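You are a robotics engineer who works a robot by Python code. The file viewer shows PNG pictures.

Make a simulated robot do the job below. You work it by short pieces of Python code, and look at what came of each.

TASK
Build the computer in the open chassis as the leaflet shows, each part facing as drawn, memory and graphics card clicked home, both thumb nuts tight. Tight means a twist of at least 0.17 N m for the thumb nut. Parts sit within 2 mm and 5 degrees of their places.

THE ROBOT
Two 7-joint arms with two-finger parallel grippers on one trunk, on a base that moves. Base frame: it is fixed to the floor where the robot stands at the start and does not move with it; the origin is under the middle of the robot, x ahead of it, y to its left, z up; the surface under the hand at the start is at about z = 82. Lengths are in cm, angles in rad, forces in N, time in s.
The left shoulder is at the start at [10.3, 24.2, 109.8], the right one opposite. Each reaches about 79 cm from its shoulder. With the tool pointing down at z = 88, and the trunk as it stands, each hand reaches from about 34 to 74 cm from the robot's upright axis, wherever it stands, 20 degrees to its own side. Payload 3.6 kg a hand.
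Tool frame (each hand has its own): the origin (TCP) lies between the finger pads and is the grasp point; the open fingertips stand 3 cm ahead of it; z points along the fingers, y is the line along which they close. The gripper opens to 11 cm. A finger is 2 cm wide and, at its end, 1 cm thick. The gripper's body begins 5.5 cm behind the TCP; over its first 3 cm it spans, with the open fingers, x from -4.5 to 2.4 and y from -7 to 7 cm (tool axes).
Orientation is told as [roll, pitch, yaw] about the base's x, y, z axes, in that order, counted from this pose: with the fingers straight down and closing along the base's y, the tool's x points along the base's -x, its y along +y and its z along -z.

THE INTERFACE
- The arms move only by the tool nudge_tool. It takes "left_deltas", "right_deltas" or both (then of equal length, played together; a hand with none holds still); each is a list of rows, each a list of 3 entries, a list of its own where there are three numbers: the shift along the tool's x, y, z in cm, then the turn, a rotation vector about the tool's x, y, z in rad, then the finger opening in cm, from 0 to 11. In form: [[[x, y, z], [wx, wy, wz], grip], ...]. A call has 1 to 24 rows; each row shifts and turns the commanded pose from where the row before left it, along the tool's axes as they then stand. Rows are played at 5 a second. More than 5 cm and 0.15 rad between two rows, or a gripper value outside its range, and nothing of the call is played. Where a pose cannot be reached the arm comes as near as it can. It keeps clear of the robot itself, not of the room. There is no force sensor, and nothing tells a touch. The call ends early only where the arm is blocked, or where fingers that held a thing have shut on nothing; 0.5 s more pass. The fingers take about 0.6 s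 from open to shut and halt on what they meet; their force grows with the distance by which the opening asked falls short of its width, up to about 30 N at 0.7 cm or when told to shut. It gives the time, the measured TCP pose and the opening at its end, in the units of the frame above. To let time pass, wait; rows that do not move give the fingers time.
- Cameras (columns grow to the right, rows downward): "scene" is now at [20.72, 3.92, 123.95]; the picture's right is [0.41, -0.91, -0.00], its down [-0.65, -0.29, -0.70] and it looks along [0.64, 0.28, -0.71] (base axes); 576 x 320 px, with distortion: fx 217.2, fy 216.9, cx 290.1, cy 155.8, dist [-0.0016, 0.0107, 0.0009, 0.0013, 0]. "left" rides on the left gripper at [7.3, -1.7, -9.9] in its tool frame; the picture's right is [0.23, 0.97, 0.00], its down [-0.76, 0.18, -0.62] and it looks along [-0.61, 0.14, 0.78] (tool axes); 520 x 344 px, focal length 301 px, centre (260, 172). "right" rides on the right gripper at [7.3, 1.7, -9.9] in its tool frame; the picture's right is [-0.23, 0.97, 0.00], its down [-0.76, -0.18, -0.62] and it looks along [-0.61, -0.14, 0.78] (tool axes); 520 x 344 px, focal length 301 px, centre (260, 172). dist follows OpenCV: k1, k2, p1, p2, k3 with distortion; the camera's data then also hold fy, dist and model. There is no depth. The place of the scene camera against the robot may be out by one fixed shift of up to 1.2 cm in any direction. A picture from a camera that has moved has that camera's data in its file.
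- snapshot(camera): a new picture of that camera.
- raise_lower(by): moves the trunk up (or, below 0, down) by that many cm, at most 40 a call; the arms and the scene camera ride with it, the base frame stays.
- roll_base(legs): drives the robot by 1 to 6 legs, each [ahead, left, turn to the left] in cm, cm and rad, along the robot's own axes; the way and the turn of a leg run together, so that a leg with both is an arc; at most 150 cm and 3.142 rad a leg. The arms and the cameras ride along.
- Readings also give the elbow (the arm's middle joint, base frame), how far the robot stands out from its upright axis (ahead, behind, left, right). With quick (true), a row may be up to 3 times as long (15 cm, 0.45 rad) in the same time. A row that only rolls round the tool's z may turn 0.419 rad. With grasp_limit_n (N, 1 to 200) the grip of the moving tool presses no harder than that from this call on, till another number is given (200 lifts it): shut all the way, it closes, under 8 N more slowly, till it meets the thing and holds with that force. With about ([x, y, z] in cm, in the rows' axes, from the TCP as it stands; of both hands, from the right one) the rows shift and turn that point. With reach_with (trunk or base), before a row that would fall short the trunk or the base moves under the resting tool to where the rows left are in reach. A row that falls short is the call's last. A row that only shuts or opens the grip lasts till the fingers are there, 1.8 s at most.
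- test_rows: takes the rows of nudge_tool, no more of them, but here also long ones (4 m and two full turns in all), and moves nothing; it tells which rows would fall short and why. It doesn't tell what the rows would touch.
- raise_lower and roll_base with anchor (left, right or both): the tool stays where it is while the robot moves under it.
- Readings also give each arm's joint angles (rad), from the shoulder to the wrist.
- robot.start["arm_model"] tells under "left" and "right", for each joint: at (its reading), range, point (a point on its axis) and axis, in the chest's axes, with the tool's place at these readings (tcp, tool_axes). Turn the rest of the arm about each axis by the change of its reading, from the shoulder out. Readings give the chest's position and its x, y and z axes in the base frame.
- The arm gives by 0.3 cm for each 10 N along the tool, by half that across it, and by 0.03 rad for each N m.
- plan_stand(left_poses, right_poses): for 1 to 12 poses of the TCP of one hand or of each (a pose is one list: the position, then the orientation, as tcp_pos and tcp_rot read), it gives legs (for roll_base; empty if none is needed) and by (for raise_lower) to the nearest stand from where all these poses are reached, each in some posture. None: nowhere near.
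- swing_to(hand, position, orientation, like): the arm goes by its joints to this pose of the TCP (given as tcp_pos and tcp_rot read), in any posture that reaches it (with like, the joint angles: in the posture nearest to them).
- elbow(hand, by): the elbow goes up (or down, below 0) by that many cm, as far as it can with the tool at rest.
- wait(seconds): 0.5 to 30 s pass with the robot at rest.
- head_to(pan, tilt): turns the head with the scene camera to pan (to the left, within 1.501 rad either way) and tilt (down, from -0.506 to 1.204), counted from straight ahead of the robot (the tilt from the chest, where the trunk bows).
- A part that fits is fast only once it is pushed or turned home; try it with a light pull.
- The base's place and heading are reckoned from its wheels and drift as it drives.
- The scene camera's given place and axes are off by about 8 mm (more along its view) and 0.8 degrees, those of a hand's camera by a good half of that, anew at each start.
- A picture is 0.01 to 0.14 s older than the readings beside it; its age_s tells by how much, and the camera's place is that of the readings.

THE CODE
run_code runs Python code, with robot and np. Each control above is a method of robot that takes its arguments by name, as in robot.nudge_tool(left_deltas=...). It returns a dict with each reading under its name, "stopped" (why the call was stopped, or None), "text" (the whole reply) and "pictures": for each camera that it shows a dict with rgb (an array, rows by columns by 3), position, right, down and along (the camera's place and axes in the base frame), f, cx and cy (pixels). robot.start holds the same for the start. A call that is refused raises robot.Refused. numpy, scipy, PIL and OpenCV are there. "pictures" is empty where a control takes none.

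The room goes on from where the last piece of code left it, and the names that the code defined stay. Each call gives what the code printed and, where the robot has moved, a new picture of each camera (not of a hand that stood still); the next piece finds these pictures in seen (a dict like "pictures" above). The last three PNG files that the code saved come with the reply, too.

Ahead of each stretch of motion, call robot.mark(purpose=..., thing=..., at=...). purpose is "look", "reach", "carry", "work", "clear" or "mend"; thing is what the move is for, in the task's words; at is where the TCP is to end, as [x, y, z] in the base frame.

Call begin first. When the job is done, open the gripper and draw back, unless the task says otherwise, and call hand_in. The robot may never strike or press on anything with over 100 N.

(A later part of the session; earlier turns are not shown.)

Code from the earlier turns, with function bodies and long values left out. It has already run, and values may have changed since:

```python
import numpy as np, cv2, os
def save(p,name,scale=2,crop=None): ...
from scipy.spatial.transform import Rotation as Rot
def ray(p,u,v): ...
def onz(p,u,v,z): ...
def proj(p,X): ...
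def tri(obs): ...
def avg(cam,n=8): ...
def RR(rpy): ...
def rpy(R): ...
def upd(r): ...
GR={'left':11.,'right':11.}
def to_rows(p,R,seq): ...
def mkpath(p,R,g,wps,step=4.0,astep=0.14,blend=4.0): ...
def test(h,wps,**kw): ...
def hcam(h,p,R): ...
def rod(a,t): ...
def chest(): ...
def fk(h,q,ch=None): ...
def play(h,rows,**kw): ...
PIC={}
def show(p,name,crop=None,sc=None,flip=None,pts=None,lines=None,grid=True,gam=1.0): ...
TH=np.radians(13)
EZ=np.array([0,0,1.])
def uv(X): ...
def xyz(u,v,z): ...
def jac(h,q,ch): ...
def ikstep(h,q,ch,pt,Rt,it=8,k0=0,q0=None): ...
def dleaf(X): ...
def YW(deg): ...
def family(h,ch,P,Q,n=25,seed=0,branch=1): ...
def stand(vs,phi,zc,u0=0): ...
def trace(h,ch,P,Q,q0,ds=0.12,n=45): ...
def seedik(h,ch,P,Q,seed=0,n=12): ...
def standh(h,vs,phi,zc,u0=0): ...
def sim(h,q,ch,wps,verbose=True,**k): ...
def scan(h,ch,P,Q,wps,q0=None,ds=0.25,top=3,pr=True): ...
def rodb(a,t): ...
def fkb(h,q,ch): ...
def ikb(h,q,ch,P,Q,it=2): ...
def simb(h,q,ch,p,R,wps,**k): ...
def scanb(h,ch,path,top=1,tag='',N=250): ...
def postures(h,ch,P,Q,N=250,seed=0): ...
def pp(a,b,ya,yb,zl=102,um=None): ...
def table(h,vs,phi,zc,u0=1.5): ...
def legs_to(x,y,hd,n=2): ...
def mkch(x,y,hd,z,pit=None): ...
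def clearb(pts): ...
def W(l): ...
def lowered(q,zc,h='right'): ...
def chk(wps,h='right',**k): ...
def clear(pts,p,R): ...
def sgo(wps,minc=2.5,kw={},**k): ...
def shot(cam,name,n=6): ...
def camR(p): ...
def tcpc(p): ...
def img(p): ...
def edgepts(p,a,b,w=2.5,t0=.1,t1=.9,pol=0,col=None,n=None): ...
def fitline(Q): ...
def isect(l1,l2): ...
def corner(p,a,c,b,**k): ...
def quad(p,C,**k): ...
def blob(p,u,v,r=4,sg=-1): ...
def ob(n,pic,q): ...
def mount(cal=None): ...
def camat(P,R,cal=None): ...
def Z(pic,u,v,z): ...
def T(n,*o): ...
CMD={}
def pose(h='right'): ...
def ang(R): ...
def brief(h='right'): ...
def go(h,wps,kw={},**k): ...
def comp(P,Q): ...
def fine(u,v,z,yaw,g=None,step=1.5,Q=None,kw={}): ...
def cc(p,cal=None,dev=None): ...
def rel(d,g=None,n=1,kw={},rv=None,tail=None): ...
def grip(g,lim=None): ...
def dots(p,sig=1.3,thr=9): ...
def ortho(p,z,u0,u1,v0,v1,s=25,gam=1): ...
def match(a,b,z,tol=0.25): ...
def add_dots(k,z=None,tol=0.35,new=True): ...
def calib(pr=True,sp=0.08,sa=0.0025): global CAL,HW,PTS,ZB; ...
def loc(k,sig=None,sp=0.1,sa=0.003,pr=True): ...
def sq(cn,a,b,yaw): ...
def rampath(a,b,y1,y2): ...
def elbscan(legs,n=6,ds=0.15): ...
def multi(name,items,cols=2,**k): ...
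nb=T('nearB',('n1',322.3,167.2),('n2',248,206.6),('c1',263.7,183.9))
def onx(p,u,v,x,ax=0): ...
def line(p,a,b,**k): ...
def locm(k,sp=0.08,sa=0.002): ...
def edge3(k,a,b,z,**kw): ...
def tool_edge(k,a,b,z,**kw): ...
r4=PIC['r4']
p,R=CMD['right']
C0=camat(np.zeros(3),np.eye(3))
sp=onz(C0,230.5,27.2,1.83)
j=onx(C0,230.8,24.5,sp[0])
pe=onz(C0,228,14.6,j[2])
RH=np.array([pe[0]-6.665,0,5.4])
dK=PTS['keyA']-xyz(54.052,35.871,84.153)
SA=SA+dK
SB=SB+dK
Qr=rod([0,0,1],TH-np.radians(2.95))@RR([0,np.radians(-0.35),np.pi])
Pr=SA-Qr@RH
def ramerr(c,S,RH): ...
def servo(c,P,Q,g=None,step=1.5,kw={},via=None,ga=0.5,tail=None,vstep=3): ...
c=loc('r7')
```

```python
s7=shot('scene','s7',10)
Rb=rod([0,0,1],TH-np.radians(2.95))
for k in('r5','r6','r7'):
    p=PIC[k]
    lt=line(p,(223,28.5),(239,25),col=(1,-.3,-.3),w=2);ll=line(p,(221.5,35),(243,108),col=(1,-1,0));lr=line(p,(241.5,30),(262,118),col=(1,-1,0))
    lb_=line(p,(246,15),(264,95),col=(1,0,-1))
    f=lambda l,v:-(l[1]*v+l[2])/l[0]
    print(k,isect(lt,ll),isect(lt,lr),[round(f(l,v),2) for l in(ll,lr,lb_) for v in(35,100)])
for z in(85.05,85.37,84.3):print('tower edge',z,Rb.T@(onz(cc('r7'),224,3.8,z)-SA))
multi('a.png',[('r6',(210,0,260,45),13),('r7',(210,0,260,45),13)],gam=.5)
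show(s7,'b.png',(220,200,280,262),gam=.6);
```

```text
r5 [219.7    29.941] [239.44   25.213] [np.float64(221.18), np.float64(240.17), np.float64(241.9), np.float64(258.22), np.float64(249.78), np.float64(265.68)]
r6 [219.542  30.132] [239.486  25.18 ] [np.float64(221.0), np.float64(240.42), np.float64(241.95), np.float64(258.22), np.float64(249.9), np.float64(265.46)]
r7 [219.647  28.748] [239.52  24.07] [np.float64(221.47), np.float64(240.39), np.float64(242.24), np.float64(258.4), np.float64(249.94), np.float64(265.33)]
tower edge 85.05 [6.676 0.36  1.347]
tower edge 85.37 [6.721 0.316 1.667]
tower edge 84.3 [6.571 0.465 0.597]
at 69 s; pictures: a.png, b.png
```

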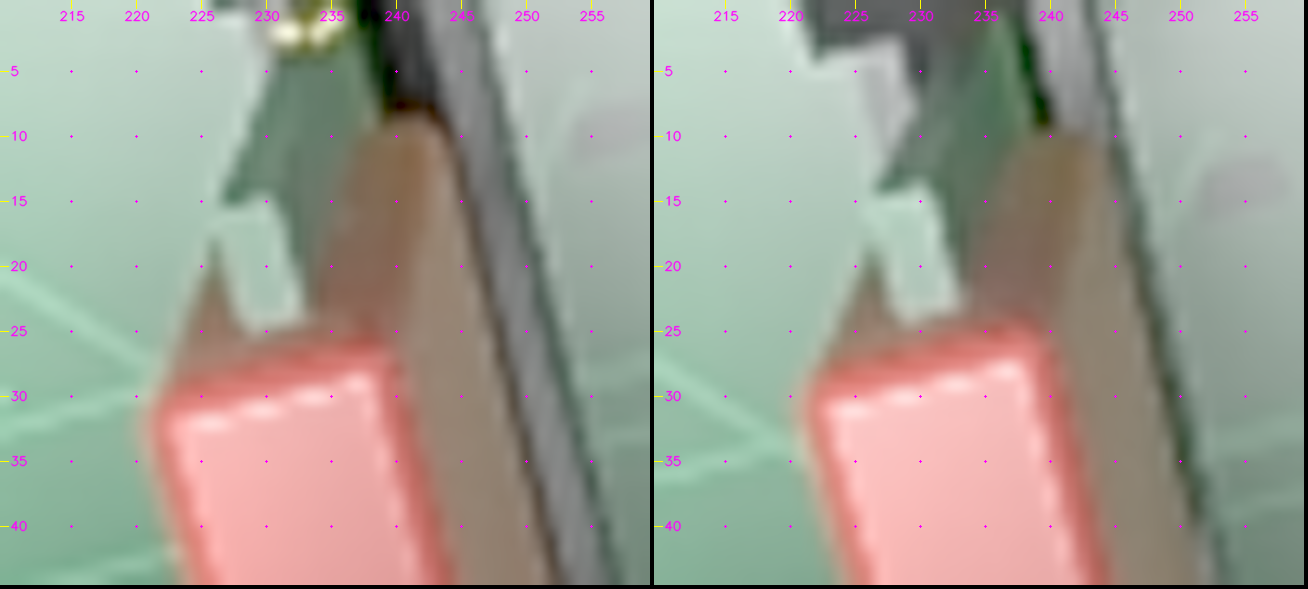

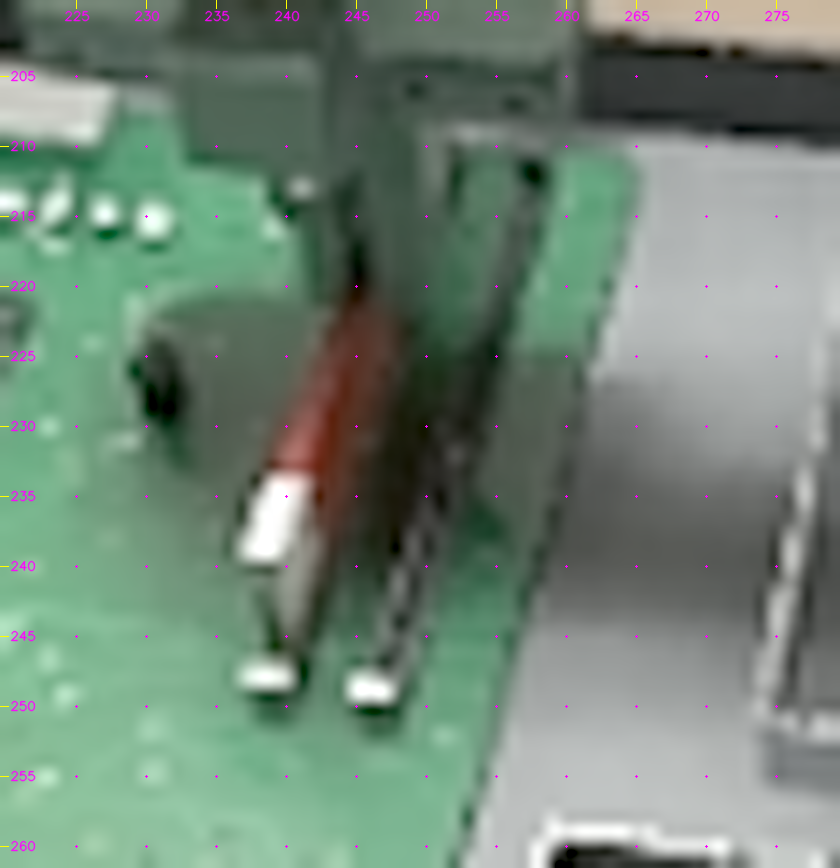

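```python
def ramtilt(k,ref='r5'):
    p=PIC[k];o=[]
    for q in(PIC[ref],p):
        lt=line(q,*RT,col=(1,-.3,-.3),w=4);o.append(-(lt[0]*231+lt[2])/lt[1])
    print('   top edge row shift',round(o[1]-o[0],2))
RT=((223,28),(239,24.5))
p,R=CMD['right'];a=p+Rb@[0.07,0.08,0];b=a+[0,0,-0.3];CMD['right']=(b,R)
play('right',to_rows(p,R,[(a,R,0),(b,R,0)]));shot('right','r8');c=loc('r8');ramerr(c,SA,RH);ramtilt('r7');ramtilt('r8');s8=shot('scene','s8',10)
multi('a.png',[('r7',(210,0,260,45),13),('r8',(210,0,260,45),13)],gam=.5)
multi('b.png',[(s7,(228,220,260,258),18),(s8,(228,220,260,258),18)],gam=.6)
```

```text
uv [56.243 35.653 89.943] rpy [  0.24  -0.   177.27] w 0.59 off [-0.04  -0.088  0.359] [-0.41 -0.23 -0.08] q [ 1.24  0.58 -1.59  1.14 -2.2   1.46  1.06] t 69.3 
r8 matched 20 of 20
  dev [0.084 0.037 0.016] [ 0.054  0.038 -0.083] rms px 0.24
  true [56.317 35.703 89.959] [  0.184  -0.041 177.191]
   end 1 [ 0.039 -0.011  0.852]
   end -1 [ 0.039 -0.044  0.862]
   top edge row shift -1.15
   top edge row shift -1.14
at 69 s; pictures: scene, a.png, b.png
```

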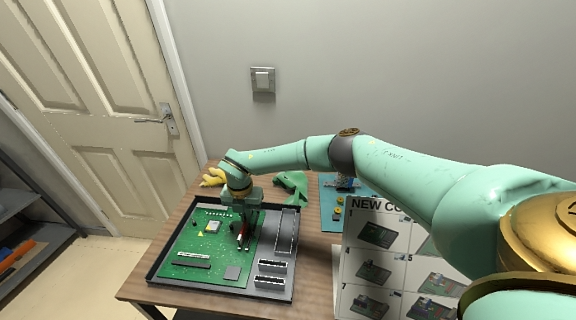

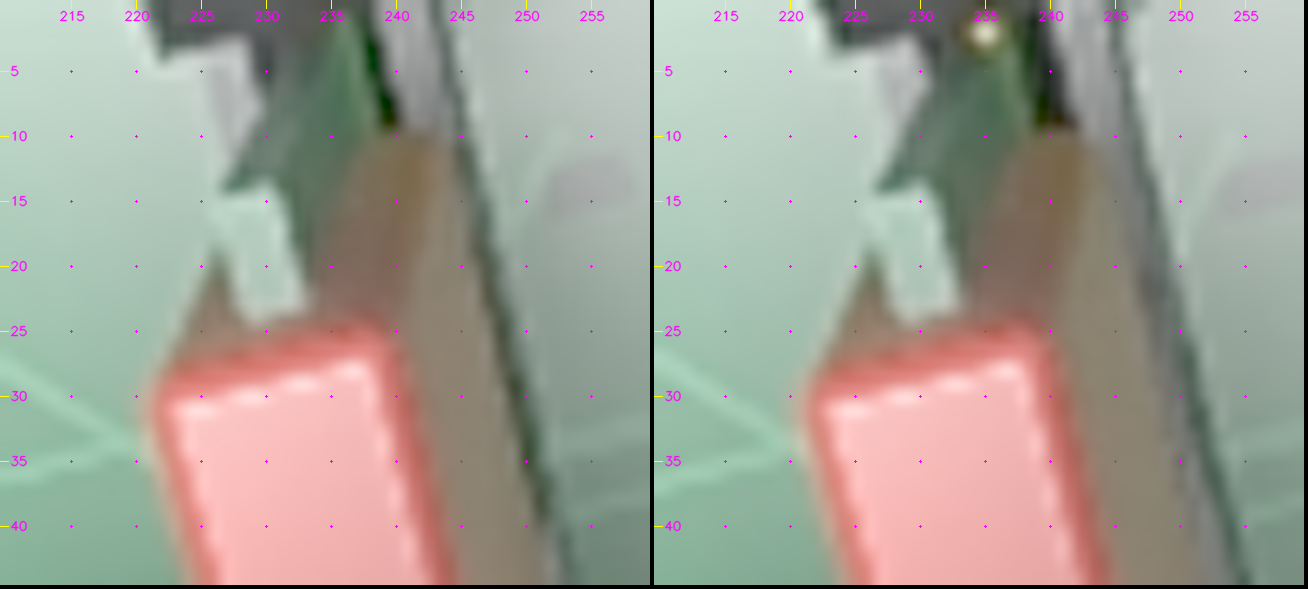

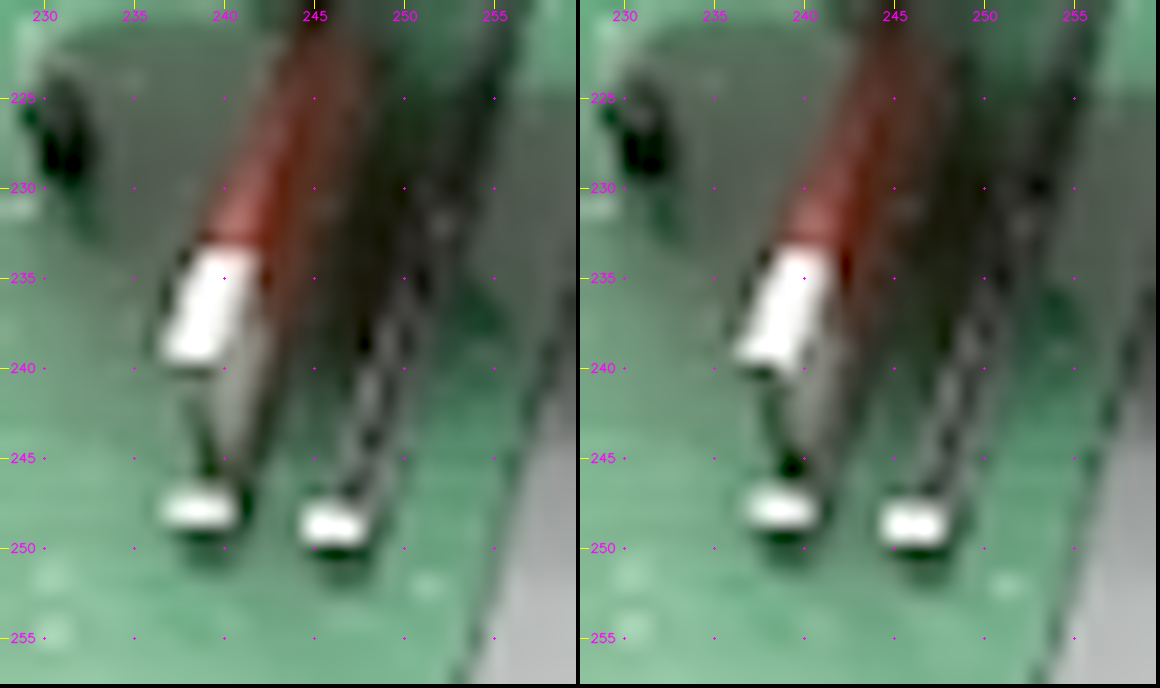

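```python
def toff(c): 
    p,R=CMD['right'];print('   true-cmd',Rb.T@(c['Pt']-p),np.degrees(Rb.T@Rot.from_matrix(c['Qt']@R.T).as_rotvec()))
toff(c)
rel((0,0,-0.45),n=2);shot('right','r9');c=loc('r9');ramerr(c,SA,RH);ramtilt('r9');toff(c);s9=shot('scene','s9',10)
multi('a.png',[('r8',(210,0,260,45),13),('r9',(210,0,260,45),13)],gam=.5)
multi('b.png',[(s8,(228,220,260,258),18),(s9,(228,220,260,258),18)],gam=.6)
```

```text
true-cmd [ 0.036 -0.036  0.375] [-0.344 -0.207 -0.164]
uv [56.346 35.748 89.487] rpy [  0.08  -0.15 177.24] w 0.59 off [0.063 0.007 0.353] [-0.25 -0.08 -0.12] q [ 1.23  0.57 -1.59  1.12 -2.19  1.44  1.05] t 70.0 
r9 matched 16 of 16
  dev [0.016 0.031 0.077] [ 0.05   0.059 -0.018] rms px 0.2
  true [56.347 35.792 89.564] [  0.034  -0.214 177.222]
   end 1 [0.047 0.096 0.442]
   end -1 [0.047 0.056 0.492]
   top edge row shift -1.11
   true-cmd [0.061 0.054 0.43 ] [-0.195 -0.034 -0.133]
at 70 s; pictures: scene, right, a.png, b.png
```

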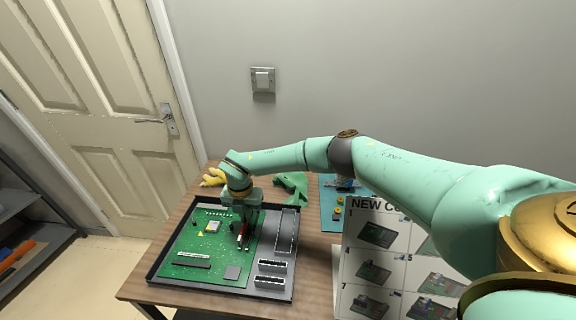

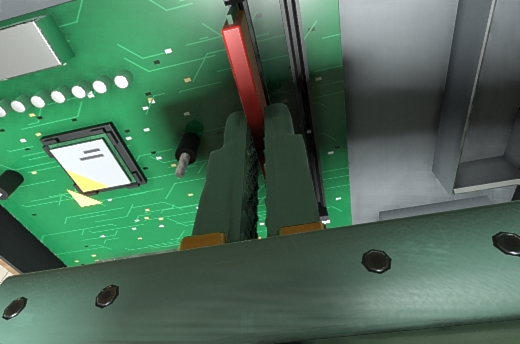

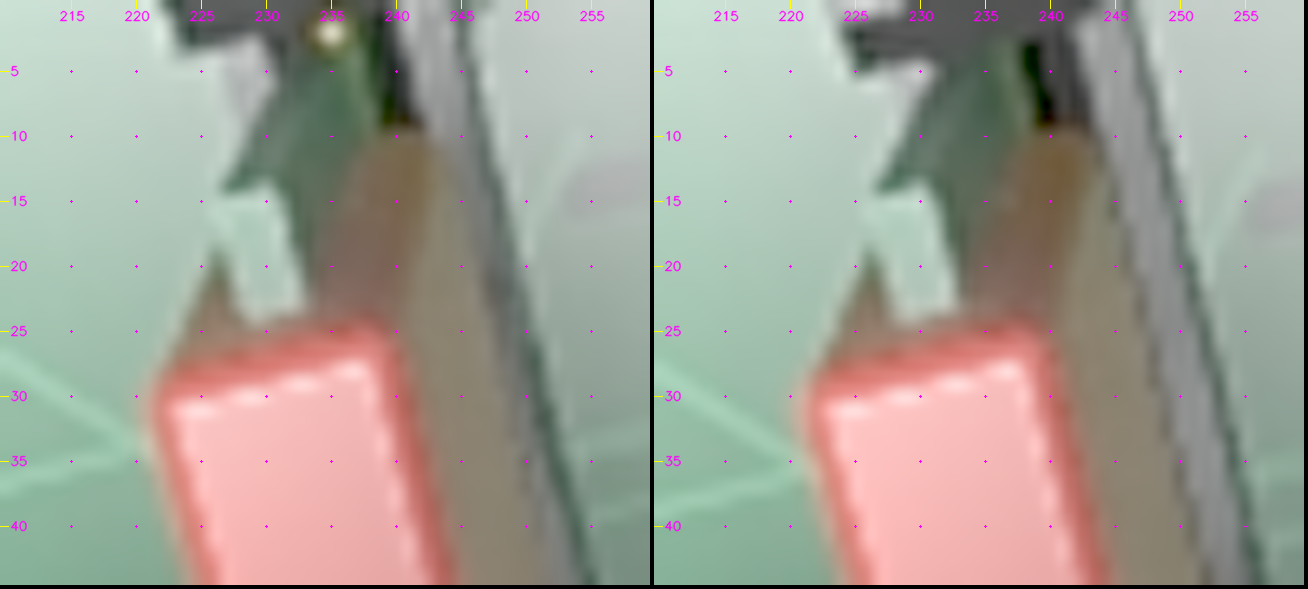

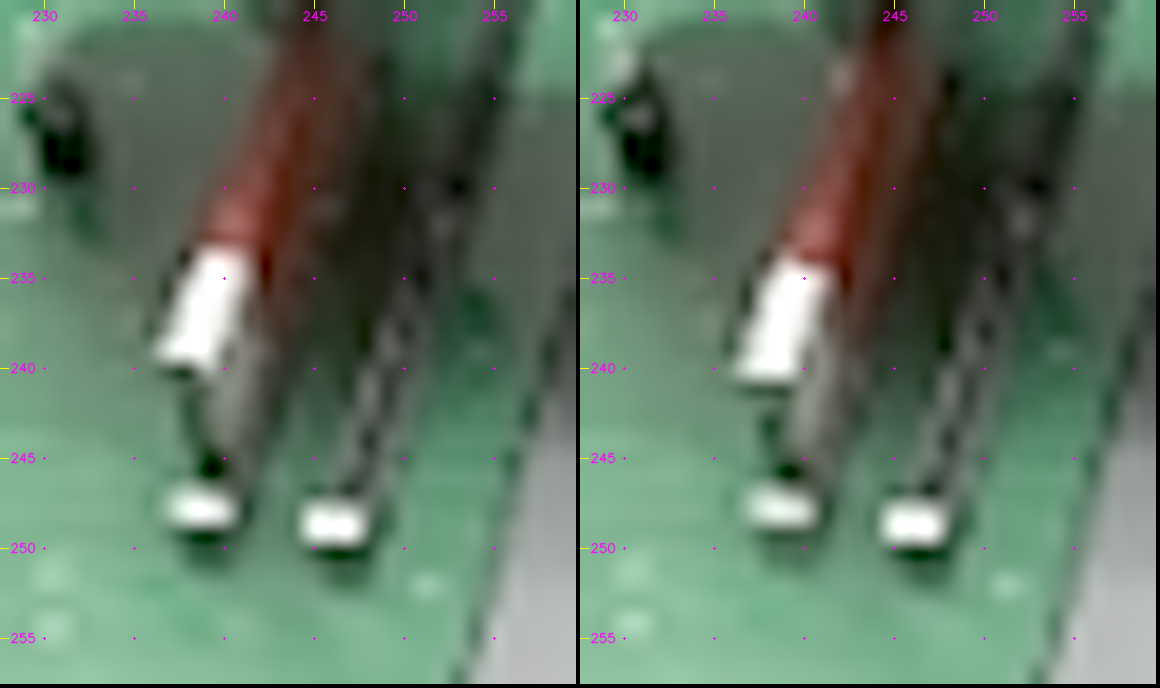

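```python
robot.mark(purpose="work",thing="memory stick",at=Pr.tolist())
CNT=[9];LASTS=[s9];LASTK=['r9']
def rstep(d,S,n=2,rv=None,crop=(228,220,260,258),hc=(210,0,260,45)):
    rel(d,n=n,rv=rv);CNT[0]+=1;k=f'r{CNT[0]}';shot('right',k);c=loc(k,pr=False);ramerr(c,S,RH);ramtilt(k,REF);toff(c);s=shot('scene','s'+k,8)
    multi('a.png',[(LASTK[0],hc,10),(k,hc,10),(LASTS[0],crop,12),(s,crop,12)],gam=.55);LASTS[0]=s;LASTK[0]=k;return c
REF='r5'
c=rstep((-0.02,-0.06,-0.6),SA)
```

```text
uv [56.259 35.768 89.306] rpy [ -0.13   0.06 177.18] w 0.59 off [-0.004  0.087  0.772] [-0.05 -0.3  -0.18] q [ 1.23  0.57 -1.58  1.12 -2.2   1.44  1.06] t 70.7 
r10 matched 14 of 14
  true [56.325 35.772 89.469] [ -0.214  -0.026 177.107]
   end 1 [0.045 0.089 0.364]
   end -1 [0.045 0.075 0.37 ]
   top edge row shift -1.18
   true-cmd [0.057 0.094 0.935] [ 0.054 -0.221 -0.249]
at 71 s; pictures: scene, a.png
```

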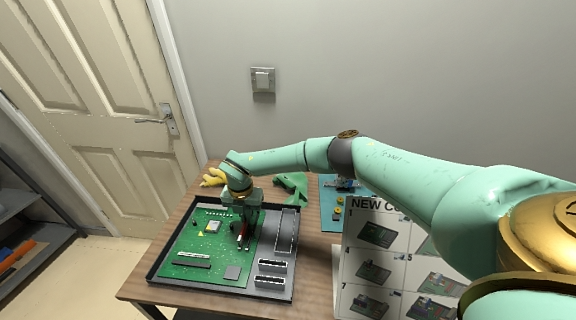

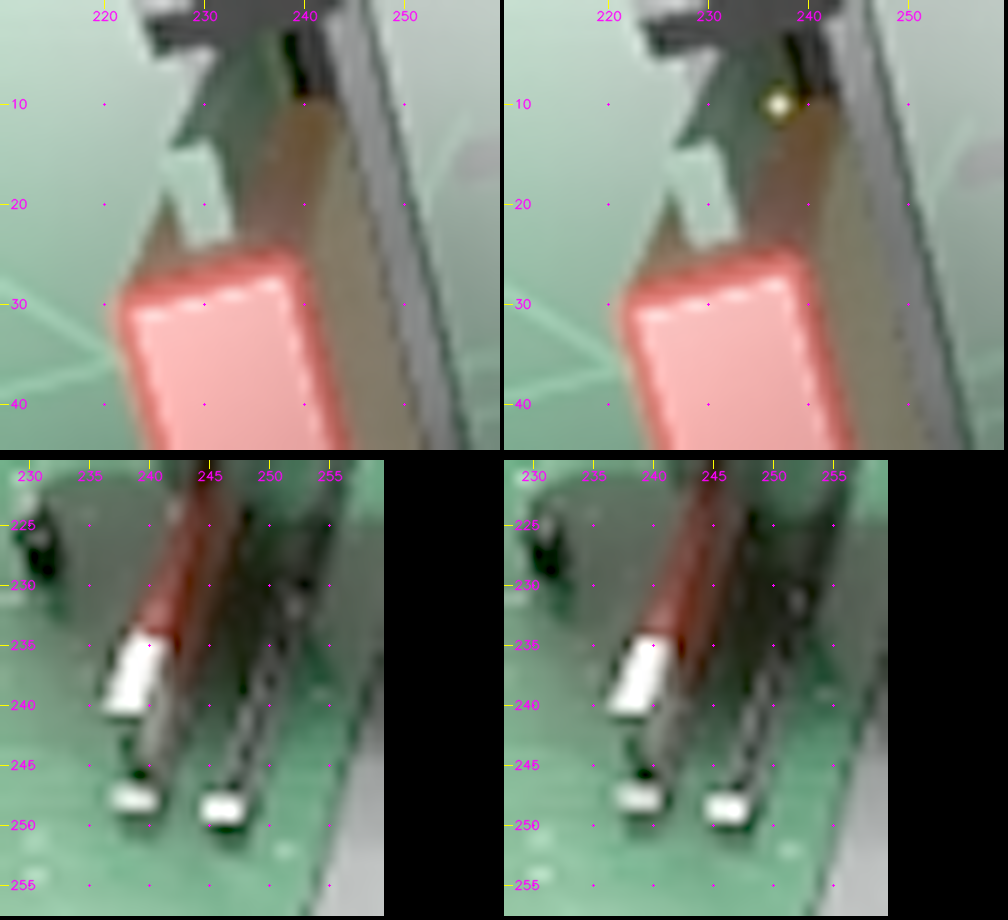

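```python
c=rstep((0,0,-0.6),SA)
```

```text
uv [56.303 35.734 88.926] rpy [ -0.05   0.28 177.08] w 0.59 off [0.04  0.053 0.992] [-0.13 -0.52 -0.27] q [ 1.22  0.57 -1.58  1.11 -2.2   1.43  1.06] t 71.5 
r11 matched 17 of 17
  true [56.312 35.73  89.076] [ -0.163   0.174 177.024]
   end 1 [ 0.052  0.034 -0.011]
   end -1 [ 0.052  0.04  -0.052]
   top edge row shift -1.41
   true-cmd [0.046 0.052 1.142] [ 0.003 -0.421 -0.332]
at 71 s; pictures: scene, right, a.png
```

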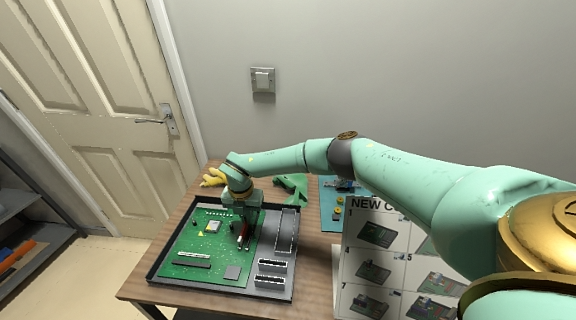

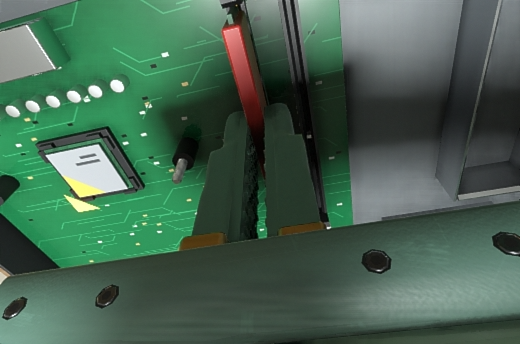

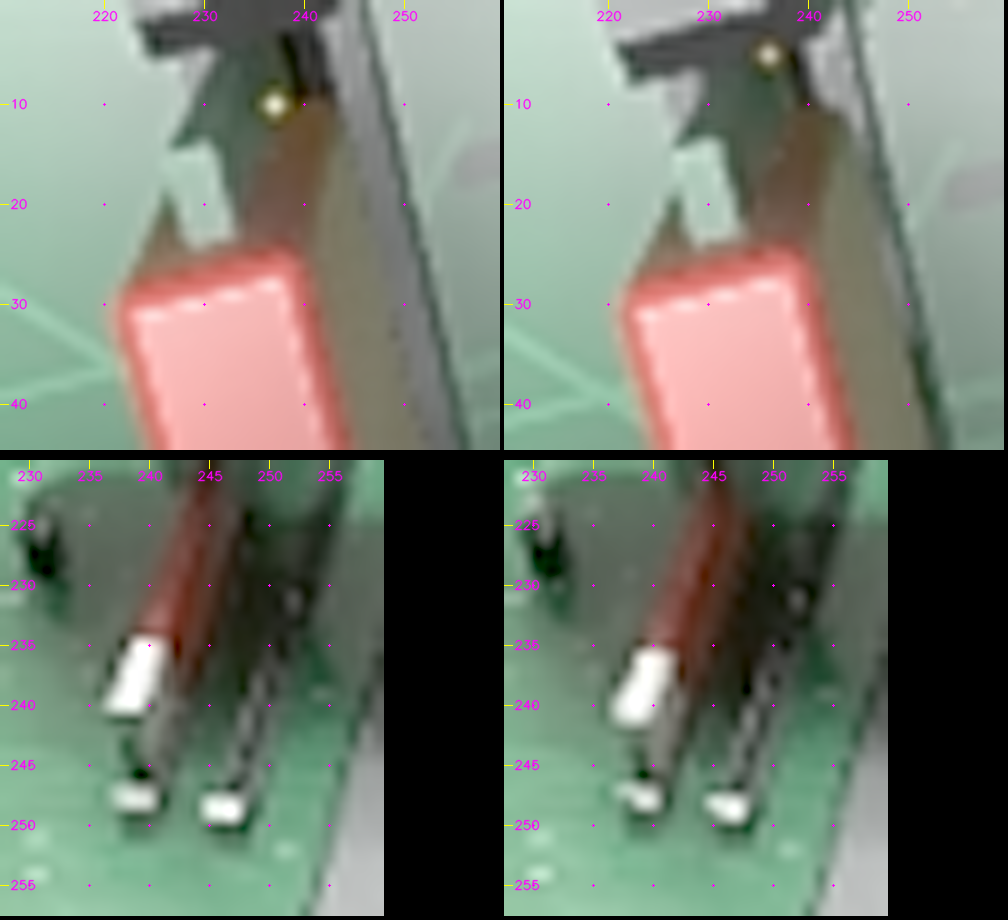

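```python
def cent(p,box,thr=0.5):
    x0,y0,x1,y1=box;im=img(p)[y0:y1,x0:x1].min(-1);w=np.clip((im-100)/(220-100),0,1);Y,X=np.mgrid[y0:y1,x0:x1];return np.array([(w*X).sum(),(w*Y).sum()])/w.sum(),w.sum()
for k,kk in(('s7','r7'),('s8','r8'),('s9','r9'),('sr10','r10'),('sr11','r11')):
    s=PIC[k];c_=cc(kk);tb,_=cent(s,(243,246,251,253));o=tb-proj(s,xyz(*nb)+dK)[0]
    w,a=cent(s,(234,230,245,244));X=c_['Pt']+c_['Qt']@[RH[0]-5.4,0,1.83];q=proj(s,[X,X+EZ])+o
    print(k,'off',o,'meas',w,round(a,1),'pred',q[0],'per cm',q[1]-q[0],'dz',round((w-q[0])[1]/(q[1]-q[0])[1],2))
```

```text
s7 off [1.424 1.832] meas [239.039 236.613] 16.4 pred [239.362 237.229] per cm [-0.499 -1.969] dz 0.31
s8 off [1.539 1.809] meas [238.899 236.769] 16.0 pred [239.29  237.412] per cm [-0.5   -1.965] dz 0.33
s9 off [1.573 1.886] meas [238.727 237.504] 16.5 pred [239.225 238.029] per cm [-0.499 -1.951] dz 0.27
sr10 off [1.561 1.958] meas [238.873 237.647] 15.5 pred [239.346 238.276] per cm [-0.497 -1.948] dz 0.32
sr11 off [1.772 1.932] meas [239.073 238.492] 14.9 pred [239.873 239.001] per cm [-0.491 -1.934] dz 0.26
at 71 s; pictures: none, as the robot has not moved
```

```python
c=rstep((0,0,-0.55),SA)
def neardz(k,kk):
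    s=PIC[k];c_=cc(kk);tb,_=cent(s,(243,246,251,253));o=tb-proj(s,xyz(*nb)+dK)[0]
    w,a=cent(s,(234,230,245,245));X=c_['Pt']+c_['Qt']@[RH[0]-5.4,0,1.83];q=proj(s,[X,X+EZ])+o
    print(k,'off',o,'meas',w,round(a,1),'pred',q[0],'dz',round((w-q[0])[1]/(q[1]-q[0])[1],2))
neardz('sr12','r12')
```

```text
uv [56.375 35.769 89.007] rpy [ -0.12   0.13 177.05] w 0.6 off [0.112 0.088 1.623] [-0.06 -0.38 -0.31] q [ 1.22  0.57 -1.58  1.1  -2.2   1.42  1.06] t 72.0 
r12 matched 17 of 18
  true [56.28  35.731 88.97 ] [ -0.186   0.168 177.082]
   end 1 [ 0.02   0.04  -0.118]
   end -1 [ 0.02   0.033 -0.157]
   top edge row shift -0.26
   true-cmd [0.015 0.05  1.586] [ 0.026 -0.414 -0.273]
sr12 off [1.871 1.945] meas [239.155 238.798] 13.5 pred [239.94  239.276] dz 0.25
at 72 s; pictures: scene, a.png
```

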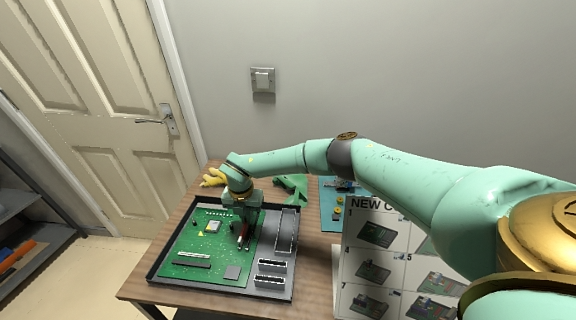

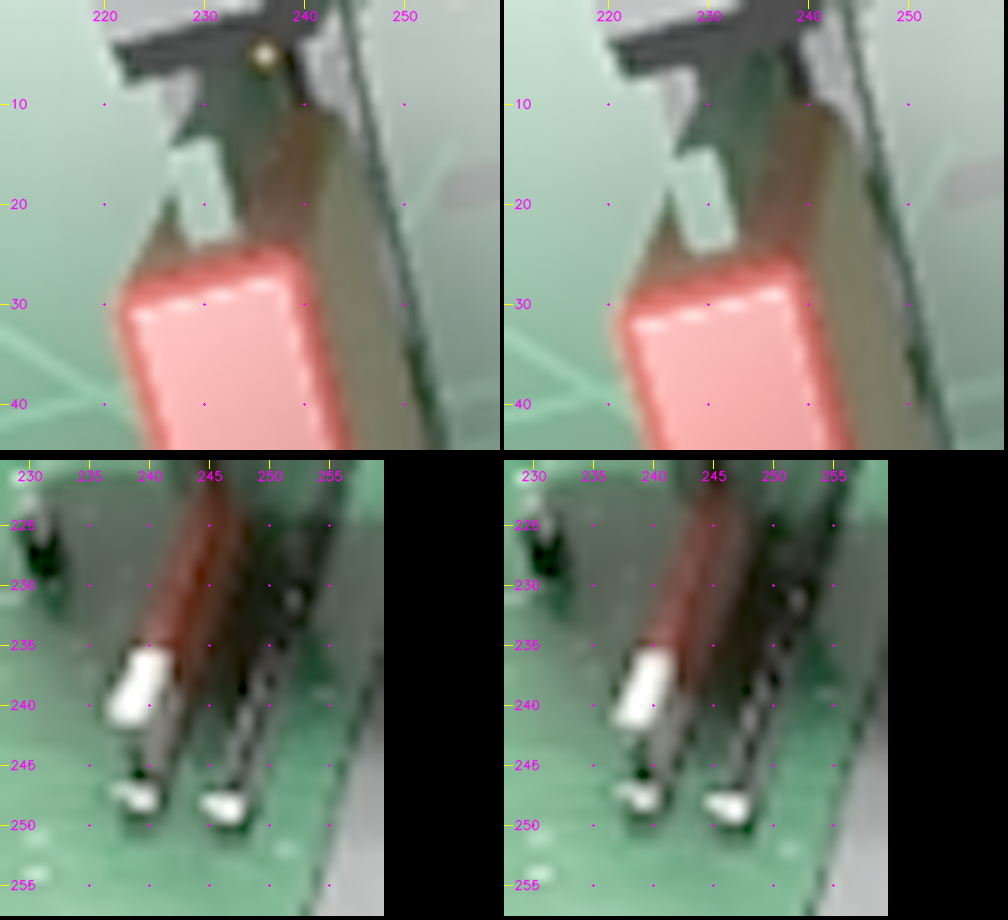

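```python
c=rstep((0,0,1.85),SA,n=4);neardz('sr13','r13')
```

```text
uv [56.223 35.902 88.926] rpy [  0.05   0.17 177.1 ] w 0.59 off [-0.04   0.221 -0.308] [-0.23 -0.41 -0.25] q [ 1.23  0.58 -1.59  1.13 -2.21  1.43  1.07] t 73.1 
r13 matched 19 of 19
  true [56.272 35.743 88.927] [  0.059   0.138 177.127]
   end 1 [ 0.008  0.033 -0.164]
   end -1 [ 0.008  0.015 -0.196]
   top edge row shift 0.09
   true-cmd [ 0.005  0.063 -0.307] [-0.219 -0.385 -0.228]
sr13 off [1.381 1.844] meas [239.449 239.203] 14.8 pred [239.699 239.635] dz 0.22
at 73 s; pictures: scene, left, a.png
```

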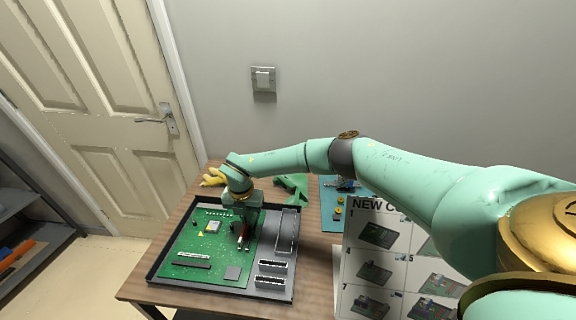

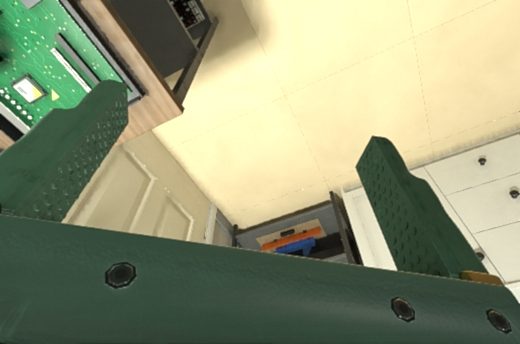

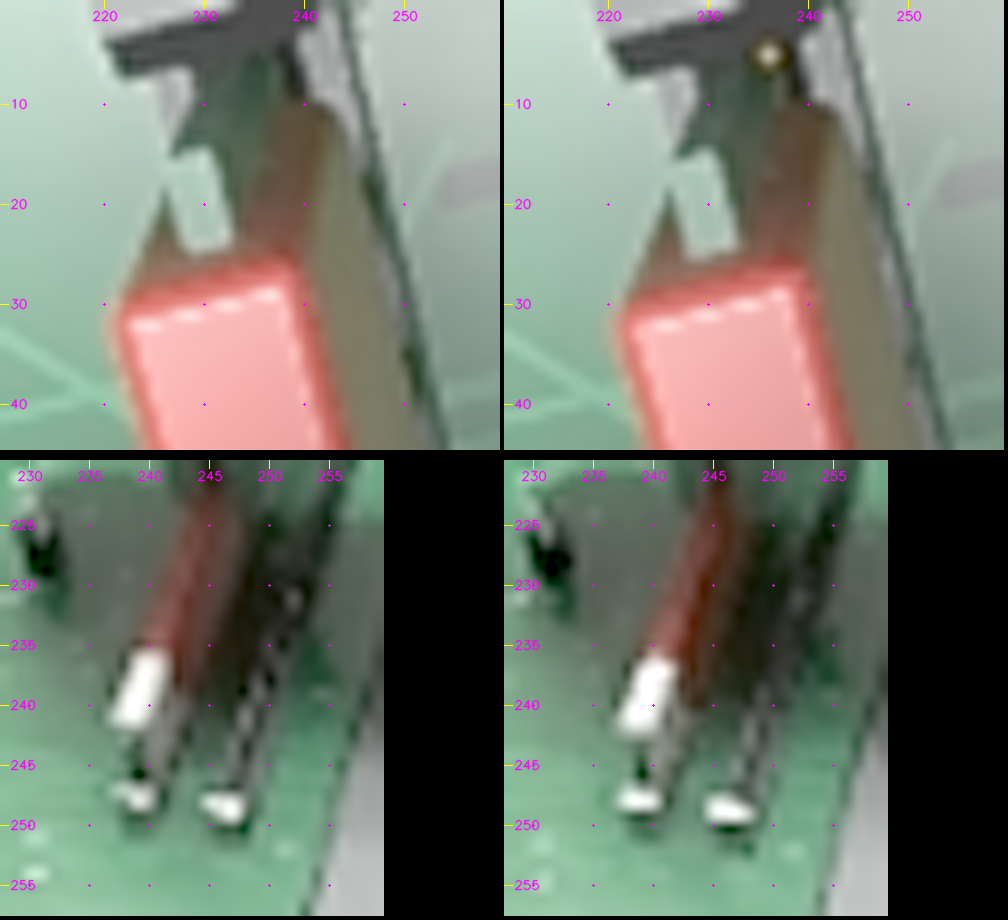

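```python
robot.mark(purpose="clear",thing="memory stick",at=xyz(57.5,34,96).tolist())
grip(2.2)
p,R=CMD['right'];sgo([(p+[0,0,3],None,2.2,2),(xyz(58,33,96),YW(177),6)],blend=1.5);shot('right','n3');loc('n3')
robot.mark(purpose="reach",thing="second memory stick",at=xyz(66.7,-12.4,88).tolist())
sgo(W([(60,24.5,98,178,4)]));shot('right','n4');loc('n4')
show(PIC['n3'],'a.png',(0,0,520,260),3);show(PIC['n4'],'b.png',(0,0,520,260),3);
```

```text
uv [56.168 35.58  89.329] rpy [  0.17  -0.27 177.05] w 2.17 off [-0.095 -0.101  0.095] [-0.33  0.04 -0.3 ] q [ 1.23  0.58 -1.58  1.13 -2.2   1.44  1.06] t 73.9 
rows 3 clear 6.0 lim 0.66 err 0.00 dq 0.08 q [ 1.35   0.741 -1.594  1.34  -2.192  1.564  1.045] elb [ 51.914   5.795 122.79 ]
uv [58.03  33.022 96.188] rpy [ -0.05  -0.29 177.13] w 6.0 off [0.03  0.022 0.188] [0.07 0.28 0.13] q [ 1.35  0.74 -1.59  1.32 -2.18  1.57  1.03] t 74.9 
n3 matched 35 of 35
  dev [-0.064 -0.052 -0.051] [ 0.084 -0.063 -0.058] rms px 0.11
  true [57.983 32.992 96.138] [ -0.138  -0.228 177.071]
rows 3 clear 9.4 lim 0.68 err 0.00 dq 0.09 q [ 1.365  1.009 -1.599  1.56  -2.177  1.565  0.977] elb [ 52.523  -2.375 124.729]
uv [59.974 24.957 98.112] rpy [  0.31   0.07 177.82] w 3.98 off [-0.026  0.457  0.112] [-0.31 -0.06 -0.18] q [ 1.37  0.99 -1.6   1.54 -2.18  1.58  0.97] t 76.7 
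n4 matched 28 of 29
  dev [ 0.032 -0.011  0.1  ] [ 0.029  0.02  -0.059] rms px 0.18
  true [60.    24.954 98.212] [  0.279   0.05  177.765]
at 77 s; pictures: scene, right, a.png, b.png
```

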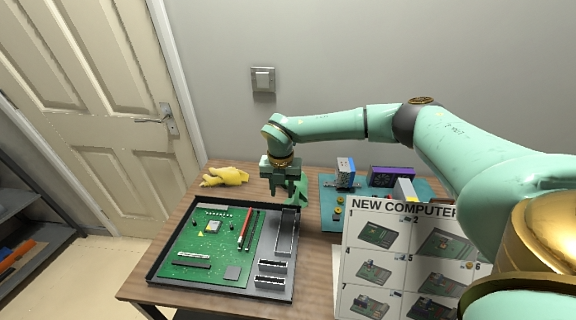

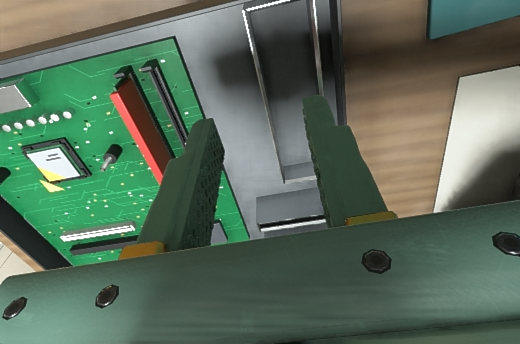

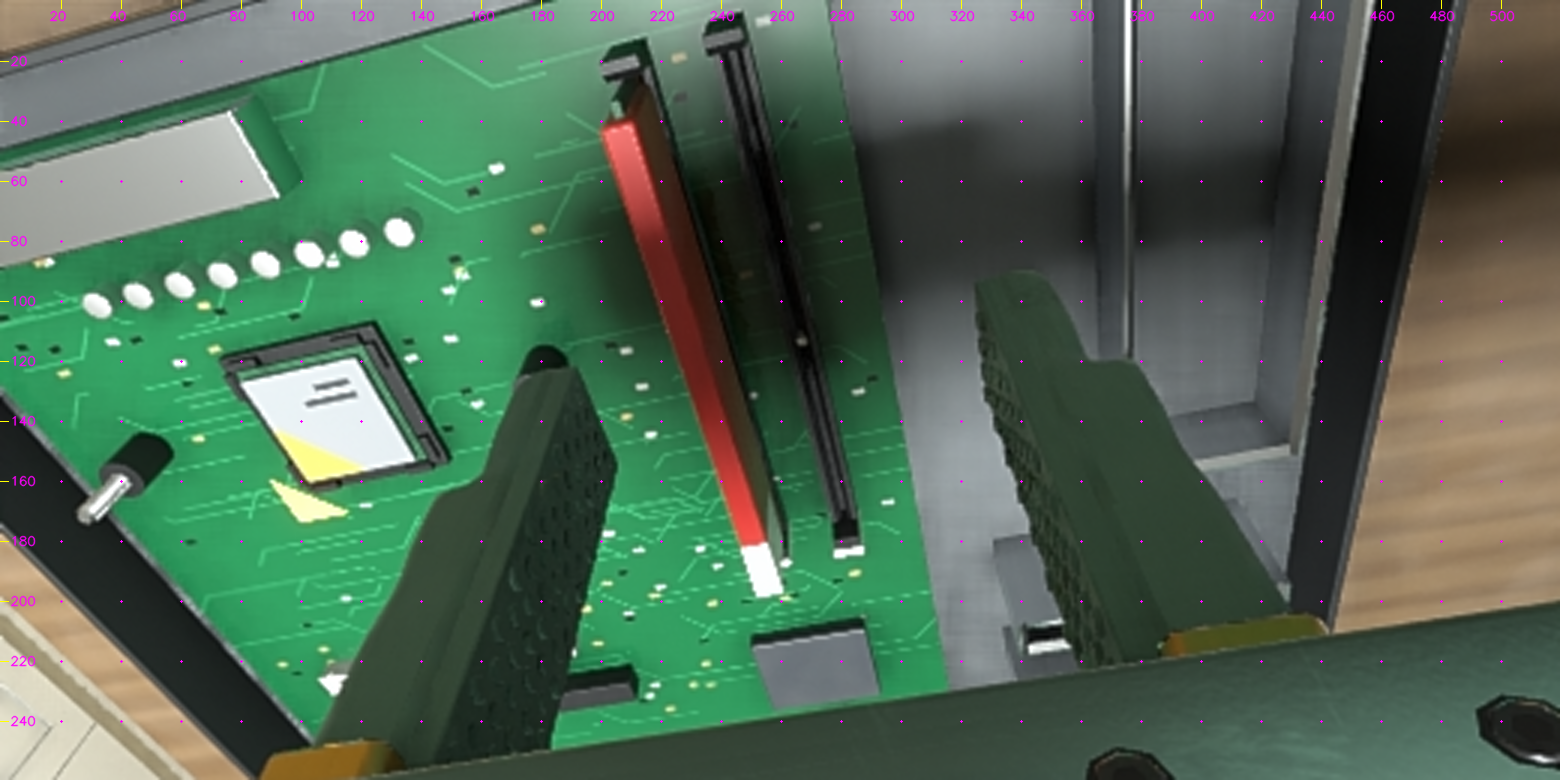

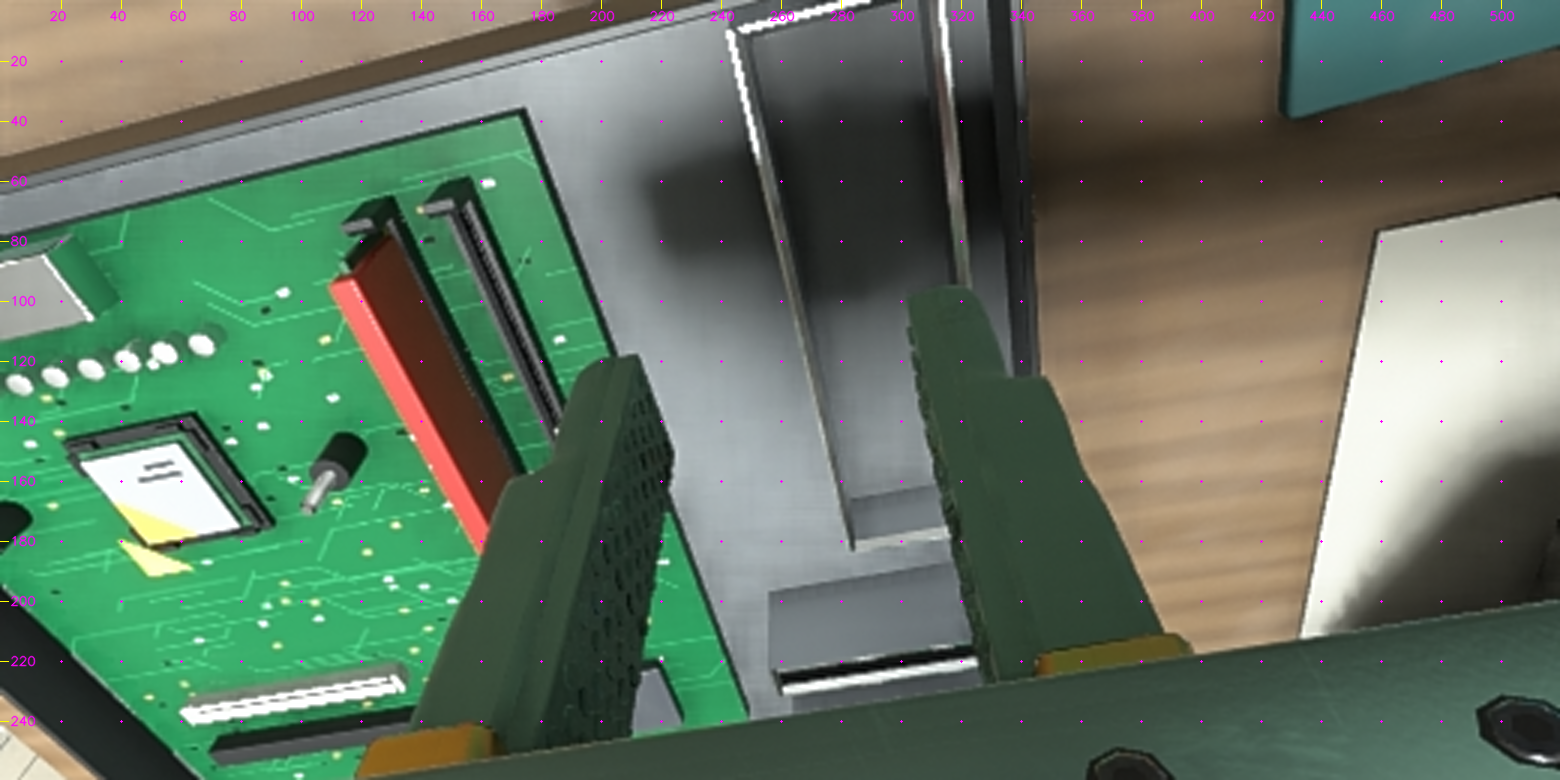

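```python
def plane_of(k,l):
    c=cc(k);pt=lambda v:(-(l[1]*v+l[2])/l[0],v) if abs(l[0])>abs(l[1]) else (v,-(l[0]*v+l[2])/l[1]);o,a=ray(c,*pt(50));_,b=ray(c,*pt(200));n=np.cross(a,b);n/=np.linalg.norm(n);return n,n@o
def line3(obs,S,xs,ax=0):
    pl=[plane_of(k,l) for k,l in obs]
    for x in xs:
        X=np.linalg.lstsq(np.array([p[0] for p in pl]+[Rb[:,ax]*100]),np.array([p[1] for p in pl]+[100*(Rb[:,ax]@S+x)]),rcond=None)[0];print('  ',Rb.T@(X-S)+[0,0,S[2]])
n3,n4=PIC['n3'],PIC['n4']
print('left edge');line3([('n3',line(n3,(200,43),(247,181),col=(1,-1,0))),('n4',line(n4,(109.5,95),(160,183),col=(1,-1,0)))],SA,(6,0,-4))
print('right edge');line3([('n3',line(n3,(211.5,42),(256,180),col=(1,0,0),w=1.5)),('n4',line(n4,(118,93),(164.5,177),col=(1,0,0),w=1.5))],SA,(6,0,-4))
print('bottom edge');line3([('n3',line(n3,(218,35),(257,165),col=(1,-.5,-.5),w=2)),('n4',line(n4,(131,80),(169,155),col=(1,-.5,-.5),w=2))],SA,(6,0,-4))
for z in(87.1,87.3,87.5): print(z,[np.round(Rb.T@(onz(cc('n3'),*q,z)-SA),2) for q in((205.5,40.3),(251.3,180.7),(256.3,198.3))])
multi('a.png',[('n3',(190,5,250,55),10),('n3',(235,160,295,210),10),('n4',(100,60,160,110),10),('n4',(135,140,195,190),10)],gam=.5)
```

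```text
left edge
   [ 6.     0.35  87.409]
   [ 0.     0.337 87.411]
   [-4.     0.328 87.413]
right edge
   [ 6.    -0.3   87.282]
   [ 0.    -0.3   87.266]
   [-4.    -0.299 87.256]
bottom edge
   [ 6.    -0.364 84.612]
   [ 0.    -0.413 84.666]
   [-4.    -0.446 84.701]
87.1 [array([6.34, 0.01, 3.4 ]), array([-4.62,  0.02,  3.4 ]), array([-6.6 ,  0.08,  3.4 ])]
87.3 [array([ 6.39, -0.03,  3.6 ]), array([-4.45, -0.03,  3.6 ]), array([-6.41,  0.03,  3.6 ])]
87.5 [array([ 6.43, -0.08,  3.8 ]), array([-4.29, -0.08,  3.8 ]), array([-6.23, -0.02,  3.8 ])]
at 77 s; pictures: a.png
```

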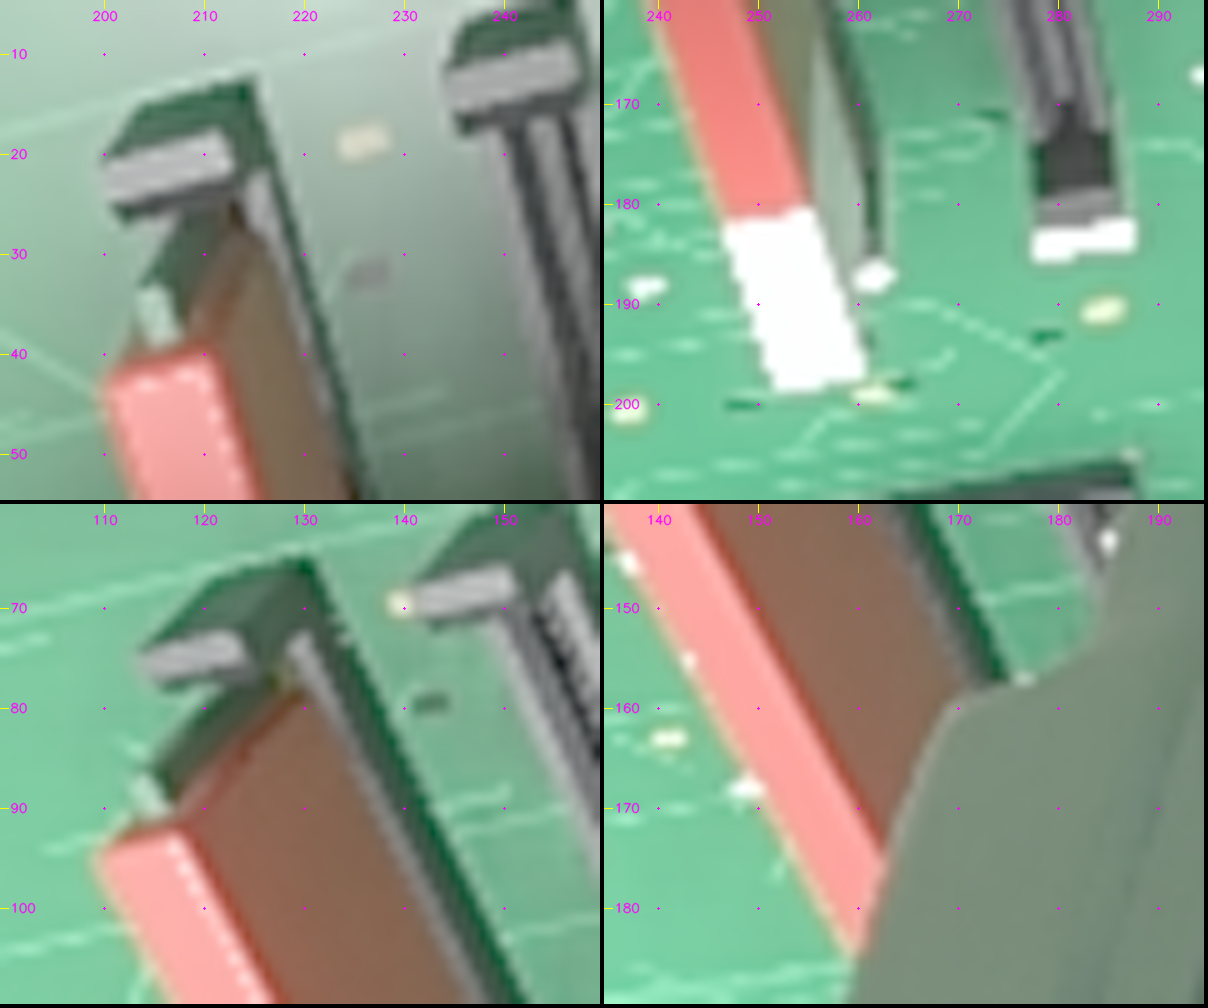

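```python
sgo(W([(64.5,6,100,180,3),(66.9,-11.6,98,180.6,1.6),(66.9,-11.7,93,180.6,1.3)]));shot('right','q1')
show(cc('q1'),'a.png',(0,0,520,260),3,pts=list(PTS.values()),gam=.7);
```

```text
rows 11 clear 8.5 lim 0.69 err 0.00 dq 0.14 q [ 1.23   1.645 -1.839  1.374 -1.671  1.077  0.192] elb [ 45.054 -20.168 128.996]
uv [ 66.382 -11.546  93.29 ] rpy [   0.33    0.23 -179.73] w 1.18 off [-0.518  0.154  0.29 ] [-0.33 -0.24 -0.34] q [ 1.14  1.66 -1.74  1.41 -1.69  1.07  0.23] t 79.8
at 80 s; pictures: scene, right, a.png
```

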